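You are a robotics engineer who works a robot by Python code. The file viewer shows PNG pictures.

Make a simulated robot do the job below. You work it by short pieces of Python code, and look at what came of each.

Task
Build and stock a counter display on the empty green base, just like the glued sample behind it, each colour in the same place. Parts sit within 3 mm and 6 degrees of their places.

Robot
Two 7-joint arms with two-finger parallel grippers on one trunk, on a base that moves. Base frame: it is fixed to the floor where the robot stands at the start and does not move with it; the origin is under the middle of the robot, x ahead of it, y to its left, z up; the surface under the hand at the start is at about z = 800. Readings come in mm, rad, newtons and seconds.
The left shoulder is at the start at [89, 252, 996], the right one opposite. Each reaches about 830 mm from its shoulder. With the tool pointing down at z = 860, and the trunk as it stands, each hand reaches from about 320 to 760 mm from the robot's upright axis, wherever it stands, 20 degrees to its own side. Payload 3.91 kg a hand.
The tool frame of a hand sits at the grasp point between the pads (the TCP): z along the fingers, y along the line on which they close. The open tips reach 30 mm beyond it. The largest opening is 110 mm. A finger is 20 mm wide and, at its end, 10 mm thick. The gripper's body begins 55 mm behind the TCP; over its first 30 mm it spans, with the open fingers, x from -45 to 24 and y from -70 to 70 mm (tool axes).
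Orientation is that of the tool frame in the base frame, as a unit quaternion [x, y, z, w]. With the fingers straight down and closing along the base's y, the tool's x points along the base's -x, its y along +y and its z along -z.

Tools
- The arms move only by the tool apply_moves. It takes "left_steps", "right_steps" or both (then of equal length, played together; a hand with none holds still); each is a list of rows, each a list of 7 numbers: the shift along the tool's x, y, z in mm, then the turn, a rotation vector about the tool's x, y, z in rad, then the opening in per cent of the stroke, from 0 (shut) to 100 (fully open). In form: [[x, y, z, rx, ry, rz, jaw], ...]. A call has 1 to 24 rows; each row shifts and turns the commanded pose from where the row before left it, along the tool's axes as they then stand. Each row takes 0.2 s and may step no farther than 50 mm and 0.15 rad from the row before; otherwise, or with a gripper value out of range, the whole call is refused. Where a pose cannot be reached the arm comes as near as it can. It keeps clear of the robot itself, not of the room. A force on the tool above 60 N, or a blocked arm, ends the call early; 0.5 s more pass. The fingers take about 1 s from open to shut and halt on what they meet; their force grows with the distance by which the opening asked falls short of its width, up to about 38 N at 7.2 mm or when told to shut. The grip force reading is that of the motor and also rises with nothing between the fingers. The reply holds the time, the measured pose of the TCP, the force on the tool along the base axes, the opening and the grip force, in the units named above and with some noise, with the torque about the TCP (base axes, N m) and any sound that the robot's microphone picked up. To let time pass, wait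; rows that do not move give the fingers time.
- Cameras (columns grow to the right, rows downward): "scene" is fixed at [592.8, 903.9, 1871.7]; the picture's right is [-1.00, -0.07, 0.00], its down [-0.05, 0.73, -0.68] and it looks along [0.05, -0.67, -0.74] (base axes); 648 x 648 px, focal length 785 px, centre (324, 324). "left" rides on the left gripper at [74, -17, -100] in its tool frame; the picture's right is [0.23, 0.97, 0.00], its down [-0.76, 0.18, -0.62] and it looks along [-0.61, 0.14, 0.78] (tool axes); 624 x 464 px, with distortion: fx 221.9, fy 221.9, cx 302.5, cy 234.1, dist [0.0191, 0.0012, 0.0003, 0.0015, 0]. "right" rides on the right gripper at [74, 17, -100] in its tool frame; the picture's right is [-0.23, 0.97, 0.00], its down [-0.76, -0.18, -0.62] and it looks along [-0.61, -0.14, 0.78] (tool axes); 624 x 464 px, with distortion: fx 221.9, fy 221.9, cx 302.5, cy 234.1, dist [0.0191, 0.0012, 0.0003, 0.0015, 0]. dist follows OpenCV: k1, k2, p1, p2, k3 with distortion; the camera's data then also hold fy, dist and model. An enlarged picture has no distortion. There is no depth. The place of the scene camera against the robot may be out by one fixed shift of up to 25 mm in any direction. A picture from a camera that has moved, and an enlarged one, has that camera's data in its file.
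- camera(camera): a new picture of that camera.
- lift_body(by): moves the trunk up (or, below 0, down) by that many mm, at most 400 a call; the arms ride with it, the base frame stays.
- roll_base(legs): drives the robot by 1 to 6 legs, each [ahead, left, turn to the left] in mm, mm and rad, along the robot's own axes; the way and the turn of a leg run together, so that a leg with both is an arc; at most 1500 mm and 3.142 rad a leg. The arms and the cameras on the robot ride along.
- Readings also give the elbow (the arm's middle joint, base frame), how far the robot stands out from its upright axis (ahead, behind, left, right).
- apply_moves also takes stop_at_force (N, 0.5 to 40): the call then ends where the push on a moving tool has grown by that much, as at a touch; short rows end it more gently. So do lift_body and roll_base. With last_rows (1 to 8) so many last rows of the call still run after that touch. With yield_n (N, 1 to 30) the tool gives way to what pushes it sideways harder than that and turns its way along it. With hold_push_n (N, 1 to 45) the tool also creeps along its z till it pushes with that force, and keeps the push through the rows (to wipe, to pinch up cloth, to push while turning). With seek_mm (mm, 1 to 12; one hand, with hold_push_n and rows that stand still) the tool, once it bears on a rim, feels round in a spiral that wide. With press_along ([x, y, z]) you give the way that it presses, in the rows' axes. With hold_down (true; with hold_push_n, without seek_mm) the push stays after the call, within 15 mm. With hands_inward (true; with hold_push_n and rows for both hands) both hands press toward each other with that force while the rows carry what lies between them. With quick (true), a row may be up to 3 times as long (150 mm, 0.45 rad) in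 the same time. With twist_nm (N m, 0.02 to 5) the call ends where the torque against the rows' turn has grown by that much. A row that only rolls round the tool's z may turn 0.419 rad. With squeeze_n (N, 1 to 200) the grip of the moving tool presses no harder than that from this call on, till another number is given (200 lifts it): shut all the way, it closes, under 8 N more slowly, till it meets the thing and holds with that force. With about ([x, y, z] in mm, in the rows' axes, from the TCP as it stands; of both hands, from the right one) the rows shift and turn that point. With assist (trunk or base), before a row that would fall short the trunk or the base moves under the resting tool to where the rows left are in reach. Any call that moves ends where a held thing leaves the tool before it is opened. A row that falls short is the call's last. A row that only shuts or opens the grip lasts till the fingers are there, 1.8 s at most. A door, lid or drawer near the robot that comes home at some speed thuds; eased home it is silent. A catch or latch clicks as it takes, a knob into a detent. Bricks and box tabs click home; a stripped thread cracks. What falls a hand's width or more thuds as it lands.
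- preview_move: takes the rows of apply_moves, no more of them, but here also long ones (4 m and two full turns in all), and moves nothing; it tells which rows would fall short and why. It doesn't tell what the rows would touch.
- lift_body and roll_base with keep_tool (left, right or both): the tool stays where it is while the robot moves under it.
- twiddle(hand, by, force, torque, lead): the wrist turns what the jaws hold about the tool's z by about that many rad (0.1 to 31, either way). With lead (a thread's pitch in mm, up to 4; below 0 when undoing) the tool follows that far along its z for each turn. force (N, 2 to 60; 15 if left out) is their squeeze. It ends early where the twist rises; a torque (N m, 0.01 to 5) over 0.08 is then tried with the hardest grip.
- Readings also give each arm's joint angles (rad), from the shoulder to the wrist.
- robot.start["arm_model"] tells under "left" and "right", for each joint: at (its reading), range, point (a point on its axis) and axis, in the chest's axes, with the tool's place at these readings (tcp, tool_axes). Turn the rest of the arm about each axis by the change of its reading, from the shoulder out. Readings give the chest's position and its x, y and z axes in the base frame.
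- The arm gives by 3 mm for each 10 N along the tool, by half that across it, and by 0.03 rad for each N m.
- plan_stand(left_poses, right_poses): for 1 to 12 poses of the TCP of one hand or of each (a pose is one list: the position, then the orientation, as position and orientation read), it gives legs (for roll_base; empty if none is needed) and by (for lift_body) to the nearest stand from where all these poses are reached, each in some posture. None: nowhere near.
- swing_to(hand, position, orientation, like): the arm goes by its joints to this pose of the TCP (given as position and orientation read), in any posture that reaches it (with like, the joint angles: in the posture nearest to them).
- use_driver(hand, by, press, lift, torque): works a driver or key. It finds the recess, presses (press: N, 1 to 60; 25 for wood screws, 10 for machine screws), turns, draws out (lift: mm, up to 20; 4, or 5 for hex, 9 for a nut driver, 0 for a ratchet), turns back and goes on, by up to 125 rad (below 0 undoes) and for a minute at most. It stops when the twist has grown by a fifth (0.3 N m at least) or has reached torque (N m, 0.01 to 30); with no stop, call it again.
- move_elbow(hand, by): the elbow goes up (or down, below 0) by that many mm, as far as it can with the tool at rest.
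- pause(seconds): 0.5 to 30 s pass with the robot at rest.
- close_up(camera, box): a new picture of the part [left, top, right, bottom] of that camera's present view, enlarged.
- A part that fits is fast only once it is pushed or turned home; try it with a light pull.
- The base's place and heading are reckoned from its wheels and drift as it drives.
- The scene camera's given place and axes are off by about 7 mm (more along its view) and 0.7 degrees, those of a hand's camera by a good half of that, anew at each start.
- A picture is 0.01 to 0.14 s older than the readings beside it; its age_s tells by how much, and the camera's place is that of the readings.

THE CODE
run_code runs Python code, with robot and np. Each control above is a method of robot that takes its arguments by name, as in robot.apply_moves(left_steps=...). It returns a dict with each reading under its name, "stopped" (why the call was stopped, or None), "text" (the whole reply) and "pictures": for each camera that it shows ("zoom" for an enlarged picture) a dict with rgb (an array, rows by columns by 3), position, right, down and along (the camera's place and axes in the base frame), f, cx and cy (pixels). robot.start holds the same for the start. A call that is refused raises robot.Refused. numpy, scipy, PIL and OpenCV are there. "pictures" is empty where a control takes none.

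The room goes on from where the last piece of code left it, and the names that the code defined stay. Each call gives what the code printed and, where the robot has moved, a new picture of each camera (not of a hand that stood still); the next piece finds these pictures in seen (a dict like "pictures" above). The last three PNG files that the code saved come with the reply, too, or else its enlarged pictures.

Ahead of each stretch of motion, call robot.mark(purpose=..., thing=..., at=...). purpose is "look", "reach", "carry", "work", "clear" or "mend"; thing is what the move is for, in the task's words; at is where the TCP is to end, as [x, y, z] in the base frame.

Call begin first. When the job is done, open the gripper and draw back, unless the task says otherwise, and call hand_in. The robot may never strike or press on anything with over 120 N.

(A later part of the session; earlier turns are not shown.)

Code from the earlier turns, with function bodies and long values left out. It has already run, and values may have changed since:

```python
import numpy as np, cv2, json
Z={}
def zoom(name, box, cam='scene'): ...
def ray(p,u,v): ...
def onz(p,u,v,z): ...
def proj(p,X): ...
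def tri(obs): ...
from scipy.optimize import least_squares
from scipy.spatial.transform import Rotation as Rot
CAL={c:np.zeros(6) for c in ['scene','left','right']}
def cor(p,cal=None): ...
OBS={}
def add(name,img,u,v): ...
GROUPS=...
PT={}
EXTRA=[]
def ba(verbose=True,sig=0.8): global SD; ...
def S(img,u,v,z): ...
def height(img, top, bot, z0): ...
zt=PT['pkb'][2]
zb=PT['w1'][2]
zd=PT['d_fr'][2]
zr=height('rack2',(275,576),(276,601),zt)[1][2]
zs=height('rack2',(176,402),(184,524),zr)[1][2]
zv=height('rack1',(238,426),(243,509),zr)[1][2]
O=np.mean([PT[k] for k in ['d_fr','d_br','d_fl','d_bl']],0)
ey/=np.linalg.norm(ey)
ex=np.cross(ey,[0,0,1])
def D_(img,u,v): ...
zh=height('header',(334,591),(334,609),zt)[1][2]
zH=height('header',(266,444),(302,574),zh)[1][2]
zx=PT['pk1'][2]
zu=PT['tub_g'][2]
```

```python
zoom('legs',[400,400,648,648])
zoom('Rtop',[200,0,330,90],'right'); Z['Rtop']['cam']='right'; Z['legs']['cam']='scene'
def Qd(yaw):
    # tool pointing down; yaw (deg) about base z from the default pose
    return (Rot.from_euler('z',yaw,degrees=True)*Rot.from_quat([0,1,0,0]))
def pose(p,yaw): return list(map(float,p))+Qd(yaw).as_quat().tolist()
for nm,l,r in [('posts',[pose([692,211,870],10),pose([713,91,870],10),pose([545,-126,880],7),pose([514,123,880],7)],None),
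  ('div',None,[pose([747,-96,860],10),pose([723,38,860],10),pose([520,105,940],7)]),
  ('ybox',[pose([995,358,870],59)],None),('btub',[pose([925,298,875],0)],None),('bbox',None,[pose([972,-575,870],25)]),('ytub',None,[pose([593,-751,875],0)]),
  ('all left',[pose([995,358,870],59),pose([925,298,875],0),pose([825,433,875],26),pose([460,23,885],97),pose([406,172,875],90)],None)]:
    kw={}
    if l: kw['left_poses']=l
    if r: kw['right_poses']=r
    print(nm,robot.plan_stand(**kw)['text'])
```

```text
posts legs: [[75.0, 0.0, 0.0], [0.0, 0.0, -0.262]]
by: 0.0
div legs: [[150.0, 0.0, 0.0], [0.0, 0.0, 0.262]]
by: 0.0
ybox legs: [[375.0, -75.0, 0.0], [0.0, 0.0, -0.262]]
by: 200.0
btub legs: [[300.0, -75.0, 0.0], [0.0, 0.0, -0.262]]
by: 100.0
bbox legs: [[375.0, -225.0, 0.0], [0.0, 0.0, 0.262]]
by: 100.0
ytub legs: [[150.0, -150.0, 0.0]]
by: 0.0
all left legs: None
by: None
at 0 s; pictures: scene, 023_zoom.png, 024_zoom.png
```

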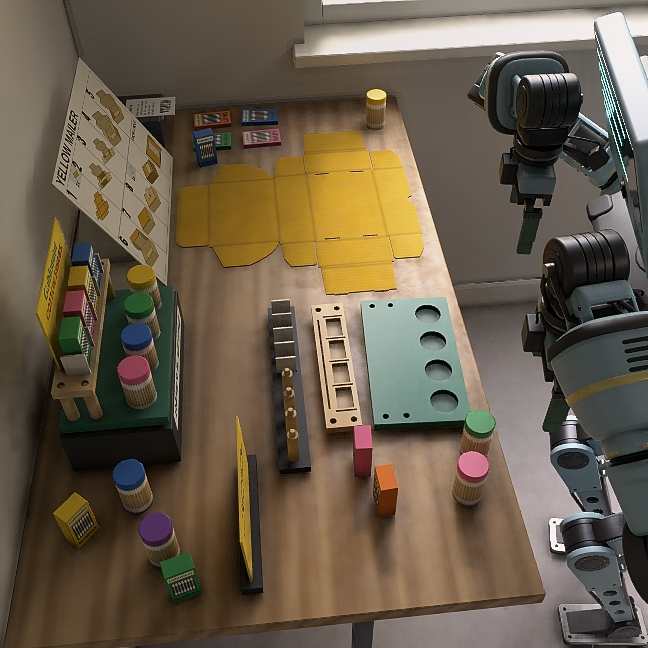

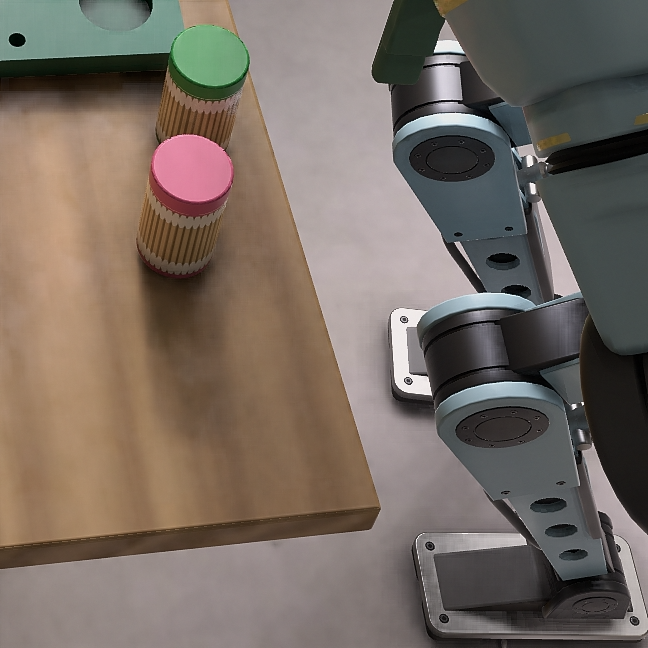

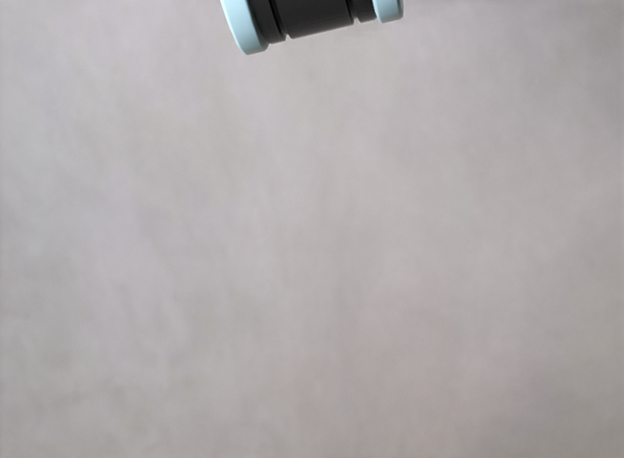

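```python
sc=cor(Z['legs'])
print('foot L',onz(sc,412,535,20),onz(sc,430,640,20),'foot R',onz(sc,388,312,20),onz(sc,395,398,20))
def ony(p,u,v,y):
    o,d=ray(p,u,v); return o+d*(y-o[1])/d[1]
for y in (100,130,160,190): print(y,ony(sc,502,428,y),ony(sc,452,160,y-230))
AM=robot.start['arm_model']
ST=dict(robot.start)
def fk(hand,q):
    m=AM[hand]; R=np.eye(3); t=np.zeros(3); pts=[]
    for i in range(7):
        a=np.array(m['axis'][i]);a/=np.linalg.norm(a);p=np.array(m['point'][i])
        pts.append(R@p+t)
        Ri=Rot.from_rotvec(a*(q[i]-m['at'][i])).as_matrix()
        t=R@(p-Ri@p)+t; R=R@Ri
    return R@np.array(m['tcp'])+t, R@np.array(m['tool_axes']).T, pts
CH=np.array(ST['chest axes']).T; CP=np.array(ST['chest position'])
p,R,pts=fk('left',ST['left_joint angles']); print(CH@p+CP,(CH@R).round(2),[ (CH@x+CP).round(0).tolist() for x in pts])
def cur(hand,st=None):
    st=st or ST
    return np.array(st[hand+'_position'],float),Rot.from_quat(st[hand+'_orientation'])
def row(p0,R0,p1,R1,jaw):
    return [float(x) for x in R0.inv().apply(np.array(p1)-p0)]+[float(x) for x in (R0.inv()*R1).as_rotvec()]+[float(jaw)]
def prev(hand,poses,shift=(0,0,0)):
    p0,R0=cur(hand); rows=[]
    for p1,R1 in poses:
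        p1=np.array(p1,float)-np.array(shift); rows.append(row(p0,R0,p1,R1,50)); p0,R0=p1,R1
    return robot.preview_move(**{hand+'_steps':rows})
r=prev('left',[([692,211,960],Qd(-35)),([692,211,870],Qd(-35)),([692,211,960],Qd(-35)),([545,-126,960],Qd(0)),([545,-126,880],Qd(0))],(130,0,0))
print(r)
```

```text
foot L [99.2 75.5 20. ] [ 95.2 170.7  20. ] foot R [  94.5 -151.8   20. ] [ 98.6 -59.8  20. ]
100 [ 86.2 100.  291.6] [ 103.2 -130.   329.5]
130 [105.1 130.  351.5] [ 117.3 -100.   374.8]
160 [123.9 160.  411.5] [131.4 -70.  420.2]
190 [142.8 190.  471.4] [145.6 -40.  465.5]
[ 352.4  247.9 1098.3] [[-1. -0. -0.]
 [-0.  1. -0.]
 [ 0. -0. -1.]] [[87.0, 182.0, 995.0], [87.0, 252.0, 995.0], [133.0, 332.0, 1032.0], [257.0, 501.0, 1139.0], [300.0, 430.0, 1199.0], [353.0, 248.0, 1288.0], [353.0, 248.0, 1233.0]]
{'stopped': None, 'text': 'left hand would fall short: row 4, 5 (row 4: the arm would meet the other arm; short by 66.0 mm and 0.105 rad; another posture of the arm reaches the last pose; with assist the robot looks for a place from which the rows are in reach)', 'left hand would fall short': 'row 4, 5 (row 4: the arm would meet the other arm; short by 66.0 mm and 0.105 rad; another posture of the arm reaches the last pose; with assist the robot looks for a place from which the rows are in reach)', 'pictures': {}}
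at 0 s; pictures: scene
```

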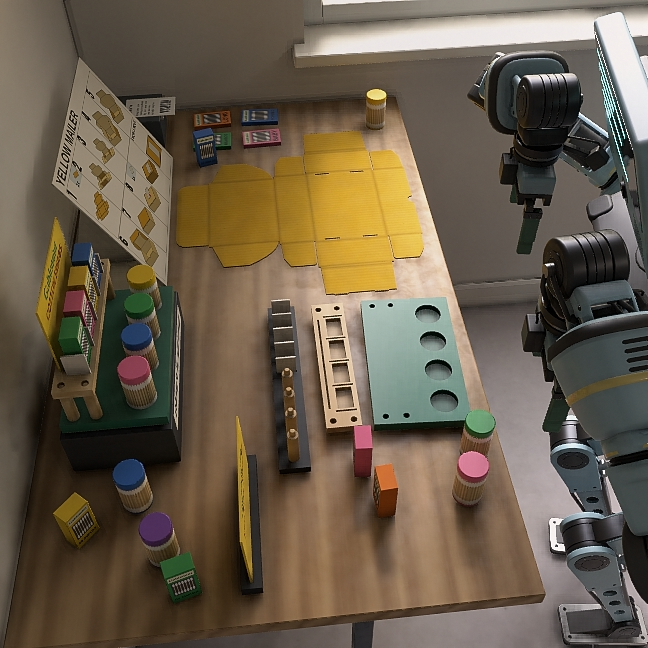

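```python
def prev2(L=None,R=None,shift=(0,0,0),st=None):
    kw={}
    n=max(len(L or []),len(R or []))
    for hand,poses in (('left',L),('right',R)):
        if not poses: continue
        p0,R0=cur(hand,st); rows=[]
        for p1,R1 in poses:
            p1=np.array(p1,float)-np.array(shift); rows.append(row(p0,R0,p1,R1,50)); p0,R0=p1,R1
        rows+= [[0,0,0,0,0,0,50]]*(n-len(rows))
        kw[hand+'_steps']=rows
    return robot.preview_move(**kw)['text']
import time
t=time.time()
for dx in (120,160,200):
    park=[([380+dx,-350,1050],Qd(0))]
    s=(dx,0,0)
    for nm,tg,yaws in [('w4',[451,89,890],(7,-83,97)),('w2',[468,-43,890],(-83,97)),('gtub',[406,172,875],(0,-83,97))]:
        for y in yaws:
            T=prev2([([400+dx,250,1000],Qd(y/2)),(np.array(tg)+[0,0,90],Qd(y)),(tg,Qd(y))],park,s)
            print(dx,nm,y,T[:170])
print(time.time()-t)
```

```text
120 w4 7 left hand would fall short: row 3 (row 3: the arm would meet the robot's body; short by 51.0 mm and 0.0 rad; another posture of the arm reaches the last pose; with assist
120 w4 -83 every row is in reach
120 w4 97 left hand would fall short: row 2, 3 (row 2: joint 1, 7 at its end (1 is at the shoulder); short by 36.0 mm and 0.175 rad; another posture of the arm reaches the last pos
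120 w2 -83 every row is in reach
120 w2 97 left hand would fall short: row 2, 3 (row 2: joint 1, 7 at its end (1 is at the shoulder); short by 73.0 mm and 0.209 rad; the last pose is in reach with the trunk moved 
120 gtub 0 left hand would fall short: row 2, 3 (row 2: the arm would meet the robot's body; short by 18.0 mm and 0.0 rad; the last pose is in reach with the trunk moved by 200.0 mm
120 gtub -83 left hand would fall short: row 2, 3 (row 2: the arm would meet the robot's body; short by 24.0 mm and 0.122 rad; the last pose is in reach with the trunk moved by 200.0 
120 gtub 97 left hand would fall short: row 2, 3 (row 2: joint 1, 7 at its end (1 is at the shoulder); short by 29.0 mm and 0.175 rad; the last pose is in reach with the trunk moved 
160 w4 7 left hand would fall short: row 3 (row 3: the arm would meet the robot's body; short by 84.0 mm and 0.0 rad; the last pose is in reach with the trunk moved by 50.0 mm; wi
160 w4 -83 left hand would fall short: row 2, 3 (row 2: the arm would meet the robot's body; short by 34.0 mm and 0.122 rad; another posture of the arm reaches the last pose; with a
160 w4 97 left hand would fall short: row 2, 3 (row 2: joint 1, 7 at its end (1 is at the shoulder); short by 53.0 mm and 0.227 rad; another posture of the arm reaches the last pos
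160 w2 -83 left hand would fall short: row 2 (row 2: the arm would meet the robot's body; short by 8.0 mm and 0.017 rad; the last pose is in reach with the trunk moved by 50.0 mm; w
160 w2 97 left hand would fall short: row 2, 3 (row 2: joint 1, 7 at its end (1 is at the shoulder); short by 98.0 mm and 0.279 rad; the last pose is in reach with the trunk moved 
160 gtub 0 left hand would fall short: row 2, 3 (row 2: the arm would meet the robot's body; short by 47.0 mm and 0.0 rad; the last pose is in reach with the trunk moved by 250.0 mm
160 gtub -83 left hand would fall short: row 2, 3 (row 2: the arm would meet the robot's body; short by 65.0 mm and 0.262 rad; the last pose is in reach with the trunk moved by 250.0 
160 gtub 97 left hand would fall short: row 2, 3 (row 2: joint 1, 4, 7 at its end (1 is at the shoulder); short by 46.0 mm and 0.209 rad; the last pose is in reach with the trunk mov
200 w4 7 left hand would fall short: row 2, 3 (row 2: the arm would meet the robot's body; short by 41.0 mm and 0.017 rad; the last pose is in reach with the trunk moved by 150.0 
200 w4 -83 left hand would fall short: row 2, 3 (row 2: the arm would meet the robot's body; short by 84.0 mm and 0.279 rad; the last pose is in reach with the trunk moved by 150.0 
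200 w4 97 left hand would fall short: row 2, 3 (row 2: the arm would meet the robot's body; short by 89.0 mm and 0.332 rad; the last pose is in reach with the trunk moved by 150.0 
200 w2 -83 left hand would fall short: row 2, 3 (row 2: the arm would meet the robot's body; short by 100.0 mm and 0.227 rad; the last pose is in reach with the trunk moved by 50.0 
200 w2 97 left hand would fall short: row 2, 3 (row 2: joint 1, 7 at its end (1 is at the shoulder); short by 120.0 mm and 0.314 rad; the last pose is in reach with the trunk moved
200 gtub 0 left hand would fall short: row 2, 3 (row 2: the arm would meet the robot's body; short by 77.0 mm and 0.0 rad; the last pose is in reach with the trunk moved by 250.0 mm
200 gtub -83 left hand would fall short: row 2, 3 (row 2: the arm would meet the robot's body; short by 101.0 mm and 0.349 rad; the last pose is in reach with the trunk moved by 250.0
200 gtub 97 left hand would fall short: row 2, 3 (row 2: joint 4, 7 at its end (1 is at the shoulder); short by 71.0 mm and 0.279 rad; the last pose is in reach with the trunk moved 
8.587839841842651
at 0 s; pictures: scene
```

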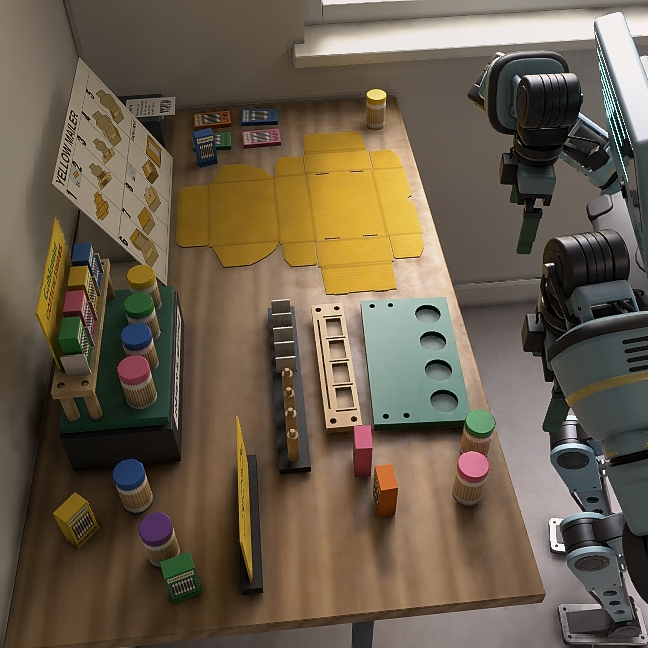

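```python
def Qt(yaw,tilt):
    # tilt (deg) about the closing axis: positive points the fingers away from the camera's side
    return Qd(yaw)*Rot.from_euler('y',-tilt,degrees=True)
print(Qt(0,30).as_matrix().round(2))
def P_(p,R): return list(map(float,p))+R.as_quat().tolist()
def ps(nm,l=None,r=None):
    kw={}
    if l: kw['left_poses']=[P_(*x) for x in l]
    if r: kw['right_poses']=[P_(*x) for x in r]
    print(nm,robot.plan_stand(**kw)['text'].replace('\n',' '))
build=[([692,211,870],Qd(-35)),([713,91,870],Qd(-35)),([514,123,880],Qd(7)),([640,18,835],Qd(-80)),([547,0,910],Qd(-83))]
rb=[([747,-96,860],Qd(10)),([723,38,860],Qd(10)),([545,-126,880],Qd(7)),([540,0,940],Qd(7))]
near=[([451,89,890],Qd(-83)),([468,-43,890],Qd(-83)),([406,172,875],Qd(-40)),([420,250,875],Qd(-40))]
ps('build',build,rb)
ps('build+near',build+near,rb)
for t in (0,20,30,40):
    far=[([995,358,870],Qt(59,t)),([543,-27,960],Qt(-83,t)),([543,-27,1020],Qt(-83,t))]
    ps(f'ybox {t}',far)
    ps(f'btub {t}',[([925,298,875],Qt(0,t)),([460,23,890],Qt(-83,t))])
    ps(f'gbox {t}',[([825,433,870],Qt(26,t)),([530,79,960],Qt(-83,t))])
```

```text
[[-0.9  0.   0.5]
 [ 0.   1.   0. ]
 [-0.5  0.  -0.9]]
build legs: [[225.0, 75.0, 0.0]] by: 200.0
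build+near legs: [[150.0, 0.0, 0.0], [0.0, 0.0, 0.262]] by: 100.0
ybox 0 legs: [[225.0, 75.0, 0.0], [0.0, 0.0, -0.524]] by: 100.0
btub 0 legs: [[225.0, 150.0, 0.0], [0.0, 0.0, -0.524]] by: 100.0
gbox 0 legs: [[150.0, 75.0, 0.0], [0.0, 0.0, -0.524]] by: 0.0
ybox 20 legs: [[225.0, 75.0, 0.0], [0.0, 0.0, -0.524]] by: 100.0
btub 20 legs: [[225.0, 150.0, 0.0], [0.0, 0.0, -0.262]] by: 100.0
gbox 20 legs: [[225.0, 0.0, 0.0]] by: 0.0
ybox 30 legs: [[225.0, 150.0, 0.0], [0.0, 0.0, -0.524]] by: 100.0
btub 30 legs: [[300.0, 75.0, 0.0]] by: 200.0
gbox 30 legs: [[150.0, 75.0, 0.0]] by: 0.0
ybox 40 legs: [[225.0, 150.0, 0.0], [0.0, 0.0, -0.524]] by: 100.0
btub 40 legs: [[225.0, 150.0, 0.0]] by: 100.0
gbox 40 legs: [[150.0, 0.0, 0.0]] by: 0.0
at 0 s; pictures: scene
```

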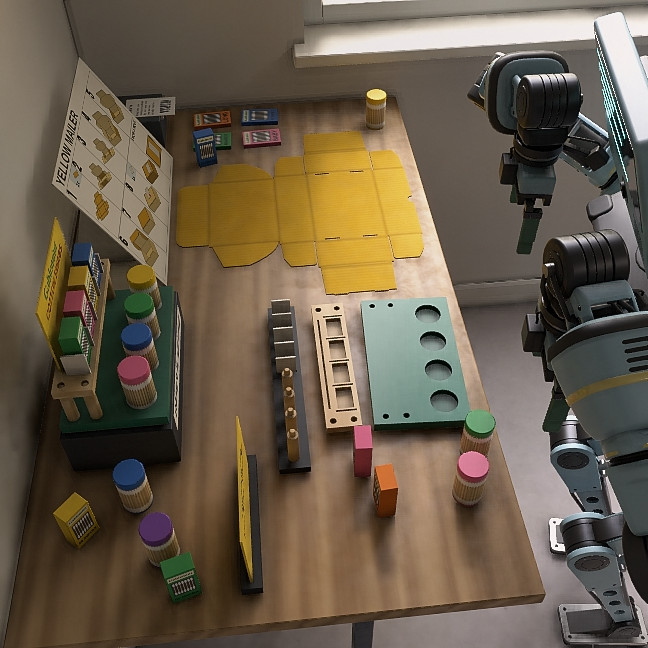

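```python
rb=[([692,211,870],Qd(55)),([713,91,870],Qd(55)),([514,123,880],Qd(20)),([545,-126,880],Qd(20)),([640,18,835],Qd(100)),([547,0,910],Qd(97)),([747,-96,860],Qd(10)),([527,105,940],Qd(7)),([593,-751,875],Qd(-20)),([476,-108,890],Qd(97))]
ps('right all',None,rb)
ps('right all+near',near,rb)
def zoom(name, box, cam='scene'):
    r=robot.close_up(camera=cam, box=[float(b) for b in box])
    Z[name]=r['pictures']['zoom']; Z[name]['cam']=cam; Z[name]['stand']=STAND
    if cam!='scene':
        Z[name]['tool']=cur(cam); Z[name]['jaw']=ST[cam+'_grip_width']
    return Z[name]
STAND=0
for k in Z: Z[k]['stand']=0
zoom('Rf110a',[160,180,270,280],'right');zoom('Rf110b',[360,150,470,250],'right')
```

```text
right all legs: [[75.0, -225.0, 0.0], [0.0, 0.0, 1.047]] by: -100.0
right all+near legs: None by: None
at 0 s; pictures: scene, 077_zoom.png, 078_zoom.png
```

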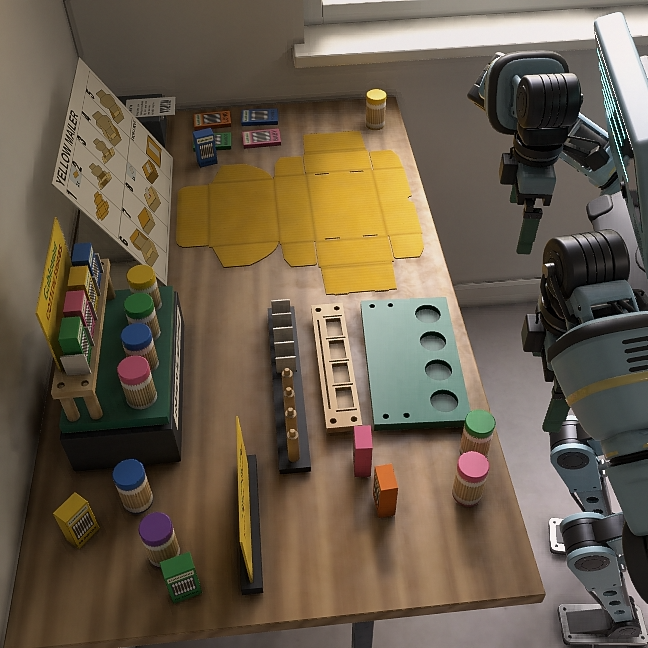

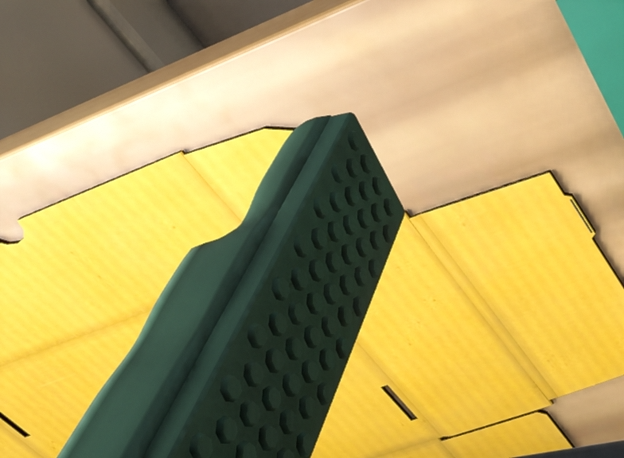

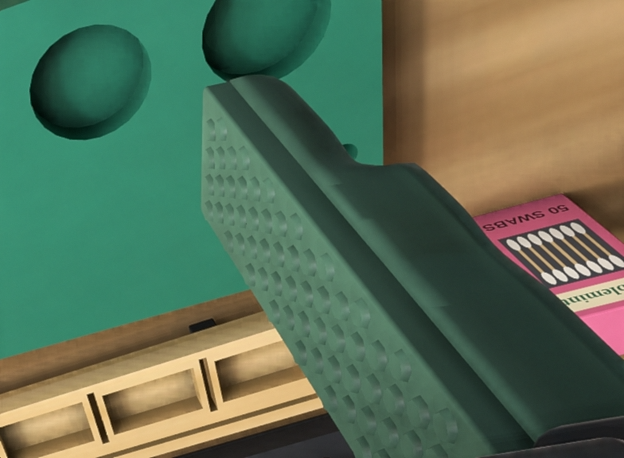

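```python
def toolray(p,u,v,c=True):
    o,d=ray(cor(p) if c else p,u,v); t,R=p['tool']; return R.inv().apply(o-t),R.inv().apply(d)
def tplane(p,u,v,ax,val,c=True):
    o,d=toolray(p,u,v,c); return o+d*(val-o[ax])/d[ax]
for c in (False,True):
    print([tplane(Z['Rf110a'],*uv,1,-55,c) for uv in [(352,113),(405,211)]],[tplane(Z['Rf110b'],*uv,1,55,c) for uv in [(203,88),(202,212)]])
print([tplane(Z['Rf110b'],*uv,0,10,False).round(1).tolist() for uv in [(203,88),(229,81),(256,74),(285,82),(330,125),(357,163),(415,164),(470,215),(520,270),(570,318),(624,365),(536,441)]])
print([tplane(Z['Rf110a'],*uv,0,10,False).round(1).tolist() for uv in [(352,113),(330,116),(308,120),(280,150),(240,228),(191,248),(140,335),(60,455)]])
zoom('Lf110a',[140,150,250,250],'left');zoom('Lf110b',[350,190,460,290],'left')
```

```text
[array([  6.4, -55. ,  35.5]), array([-13.3, -55. ,  36. ])] [array([13.5, 55. , 21.2]), array([-4. , 55. , 20.8])]
[array([  8.5, -55. ,  32.1]), array([-11. , -55. ,  32.8])] [array([13.2, 55. , 23. ]), array([-4.8, 55. , 22.6])]
[[10.0, 57.2, 28.3], [10.0, 60.6, 28.7], [10.0, 64.1, 29.1], [10.0, 66.4, 25.2], [10.0, 66.8, 12.1], [10.0, 66.0, 2.6], [10.0, 70.9, 0.1], [10.0, 71.1, -11.0], [10.0, 70.6, -21.0], [10.0, 70.6, -28.7], [10.0, 71.0, -35.4], [10.0, 60.9, -42.0]]
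[[10.0, -51.1, 28.2], [10.0, -54.8, 28.8], [10.0, -58.4, 29.0], [10.0, -60.2, 21.5], [10.0, -59.0, 2.9], [10.0, -64.9, 0.5], [10.0, -64.2, -15.7], [10.0, -64.7, -33.2]]
at 0 s; pictures: 080_zoom.png, 081_zoom.png
```

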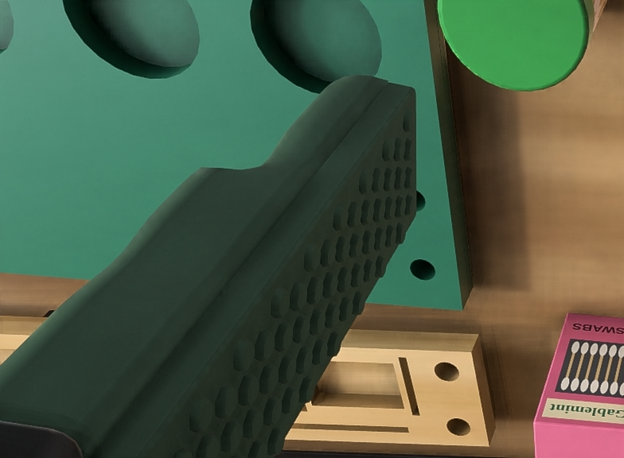

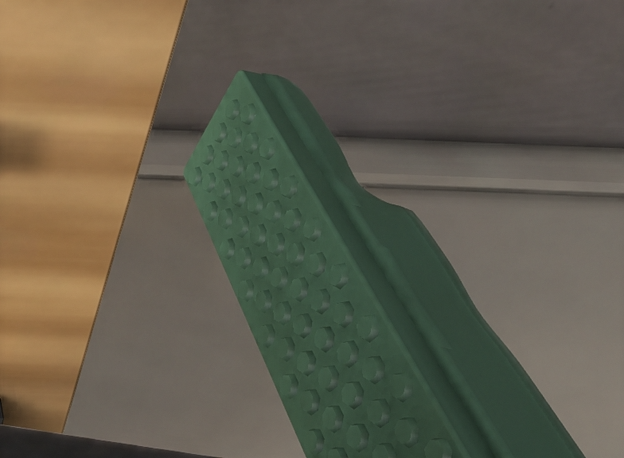

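```python
print([tplane(Z['Lf110a'],*uv,0,x,False).round(1).tolist() for uv,x in [((415,89),9.3),((415,213),-9.3)]],[tplane(Z['Lf110b'],*uv,0,x,False).round(1).tolist() for uv,x in [((242,69),9.3),((184,177),-9.3)]])
LOG=[]
def upd(r):
    global ST
    ST=dict(ST); ST.update({k:v for k,v in r.items() if k!='pictures'}); LOG.append({k:v for k,v in r.items() if k!='pictures'})
    return r
robot.mark(purpose='reach',thing='posts',at=[692,211,960])
r=upd(robot.lift_body(by=100)); print(r['text'])
r=upd(robot.roll_base(legs=[[150,-10,0.19]])); print(r['text'])
STAND=1
```

```text
[[9.3, -55.0, 31.5], [-9.3, -54.8, 30.6]] [[9.3, 59.5, 32.9], [-9.3, 57.7, 29.4]]
time: 1.8
left_position: [355.4, 247.2, 1198.7]
left_orientation: [0.0, 1.0, 0.001, -0.002]
left_wrist_force: [0.7, 0.8, -0.4]
left_moment: [-0.01, 0.01, 0.01]
left_grip_width: 109.9
left_grasp_force: 0.1
left_joint angles: [2.798, 0.906, -1.422, 1.946, 2.286, -2.011, 1.239]
left_elbow: [246.5, 496.6, 1240.6]
right_position: [358.5, -69.9, 1200.2]
right_orientation: [-0.001, 1.0, -0.001, -0.001]
right_wrist_force: [0.0, -0.4, -0.1]
right_moment: [-0.01, 0.03, 0.0]
right_grip_width: 110.0
right_grasp_force: 0.0
right_joint angles: [2.566, 0.356, -1.141, 1.766, -0.969, 2.009, -1.497]
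right_elbow: [352.8, -345.1, 1247.0]
trunk travel left (down, up): [-355.0, 159.0]
robot x, y, heading: [2.5, -0.2, -0.001]
stands out: [435.0, 305.0, 565.0, 412.0]
chest position: [56.4, 0.6, 1101.3]
chest axes: [[0.8622, 0.0, -0.5066], [0.0, 1.0, 0.0], [0.5066, 0.0, 0.8622]]
time: 3.8
left_position: [451.2, 312.3, 1199.7]
left_orientation: [-0.093, 0.996, 0.0, 0.0]
left_wrist_force: [-0.1, -0.4, -0.6]
left_moment: [0.02, 0.01, -0.01]
left_grip_width: 109.9
left_grasp_force: 0.1
left_joint angles: [2.798, 0.906, -1.422, 1.944, 2.286, -2.011, 1.239]
left_elbow: [300.7, 537.3, 1241.2]
right_position: [515.6, 1.0, 1201.9]
right_orientation: [-0.093, 0.996, -0.001, 0.0]
right_wrist_force: [-0.8, -0.6, -0.2]
right_moment: [0.01, 0.0, 0.03]
right_grip_width: 110.0
right_grasp_force: 0.1
right_joint angles: [2.567, 0.356, -1.141, 1.765, -0.969, 2.011, -1.497]
right_elbow: [561.2, -268.3, 1245.5]
trunk travel left (down, up): [-355.0, 160.0]
robot x, y, heading: [152.3, 0.4, 0.183]
stands out: [434.0, 305.0, 565.0, 412.0]
chest position: [205.1, 14.0, 1101.9]
chest axes: [[0.8475, 0.1601, -0.5061], [-0.1856, 0.9826, 0.0], [0.4973, 0.0939, 0.8625]]
at 4 s; pictures: scene, right, left
```

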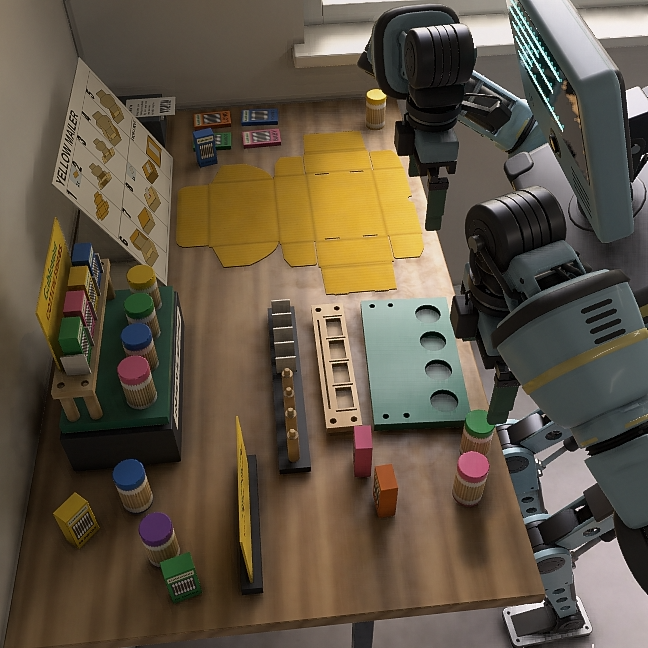

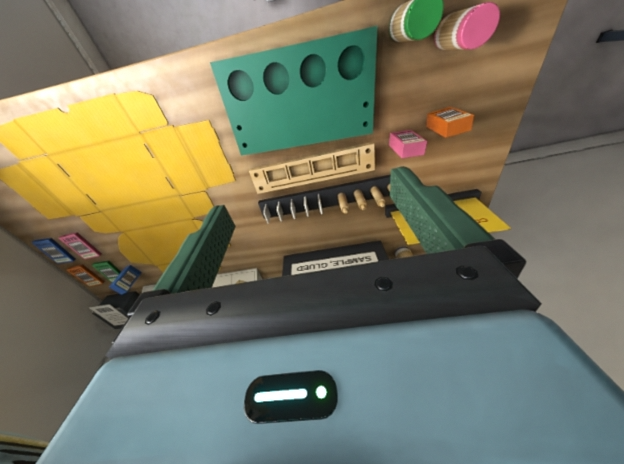

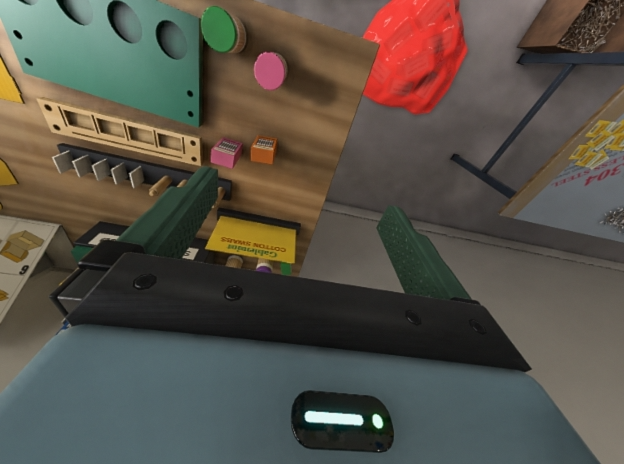

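```python
from scipy.sparse import lil_matrix
for k in Z:
    if Z[k]['cam']!='scene' and 'tool' not in Z[k]: Z[k]['tool']=cur(Z[k]['cam'],robot.start); Z[k]['jaw']=110
SO={0:np.zeros(3),1:np.zeros(3)}   # stand offsets (x,y,theta): reported -> world; stand 1 is the world
VN={}
def vkey(p): return (p['cam'],)+tuple(np.round(p['position'],1))+tuple(np.round(p['along'],4))
def cor(p,cal=None,so=None,vn=None):
    c=(CAL if cal is None else cal)[p['cam']].copy()
    R=np.stack([p['right'],p['down'],p['along']],1)
    u,_,vt=np.linalg.svd(R);R=u@vt
    if p['cam']!='scene':
        c=c+(VN if vn is None else vn).get(vkey(p),0)
    t=np.array(p['position'])+R@c[:3]; R=R@Rot.from_rotvec(c[3:]).as_matrix()
    if p['cam']!='scene':
        s=(SO if so is None else so)[p['stand']]; cs,sn=np.cos(s[2]),np.sin(s[2]); Rz=np.array([[cs,-sn,0],[sn,cs,0],[0,0,1]])
        t=Rz@t+[s[0],s[1],0]; R=Rz@R
    q=dict(p); q['position']=t; q['right'],q['down'],q['along']=R.T
    return q
def camR(p):
    R=np.stack([p['right'],p['down'],p['along']],1); u,_,vt=np.linalg.svd(R); return u@vt
for k in ['L0a','R0a']:
    t,R=Z[k]['tool']; print(k,R.inv().apply(Z[k]['position']-t),(R.inv().as_matrix()@camR(Z[k])).T.round(4).tolist())
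for c in ['left','right']:
    t,R=cur(c); print(c,R.inv().apply(seen[c]['position']-t),(R.inv().as_matrix()@camR(seen[c])).T.round(4).tolist())
print(ST['left_orientation'],ST['left_position'],seen['scene']['position'])
zoom('R1a',[215,110,320,195],'right');zoom('R1b',[300,90,420,180],'right');zoom('R1c',[250,165,400,235],'right')
```

```text
L0a [ 73.5 -16.7 -99.8] [[0.2276, 0.9738, 0.0004], [-0.7621, 0.1784, -0.6224], [-0.6061, 0.1414, 0.7827]]
R0a [  73.6   17.8 -100.6] [[-0.2263, 0.9741, 0.0002], [-0.7614, -0.1768, -0.6238], [-0.6075, -0.1413, 0.7816]]
left [  72.1  -16.4 -100. ] [[0.2279, 0.9737, 0.0016], [-0.7618, 0.1793, -0.6226], [-0.6065, 0.1407, 0.7826]]
right [  73.9   16.4 -100.1] [[-0.2241, 0.9746, -0.0008], [-0.7623, -0.1758, -0.6229], [-0.6072, -0.139, 0.7823]]
[-0.093, 0.996, 0.0, 0.0] [451.2, 312.3, 1199.7] [ 592.8  903.9 1871.7]
at 4 s; pictures: 085_zoom.png, 086_zoom.png, 087_zoom.png
```

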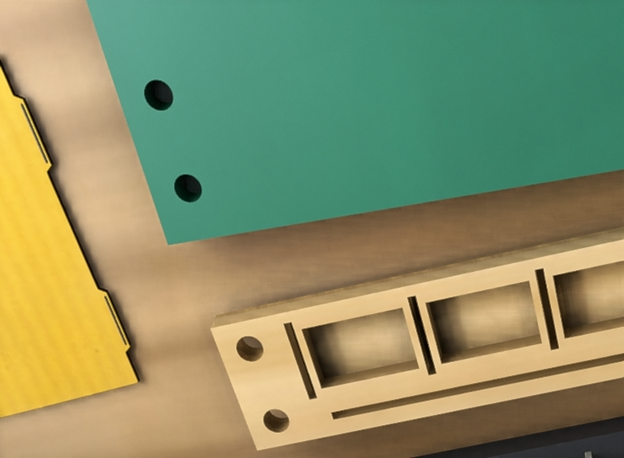

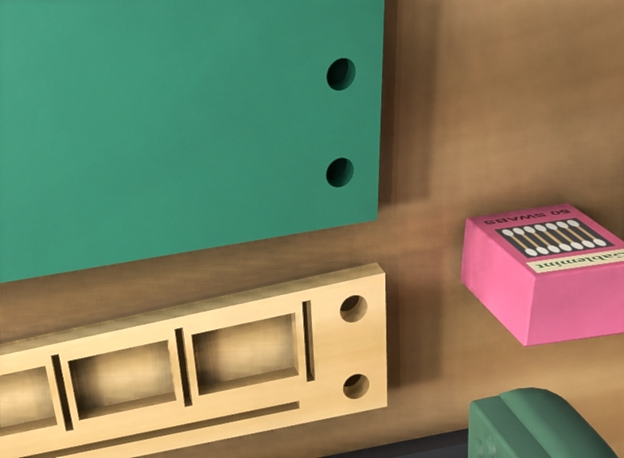

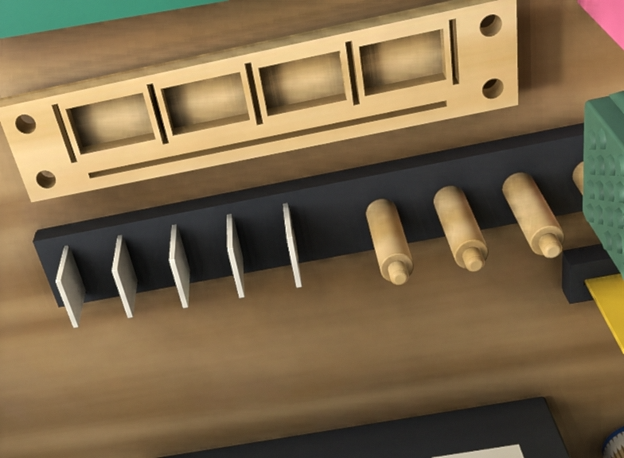

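```python
zoom('L1a',[5,20,150,190],'left');zoom('L1b',[130,80,290,200],'left');zoom('R1d',[205,10,385,130],'right')
```

```text
at 4 s; pictures: 088_zoom.png, 089_zoom.png, 090_zoom.png
```

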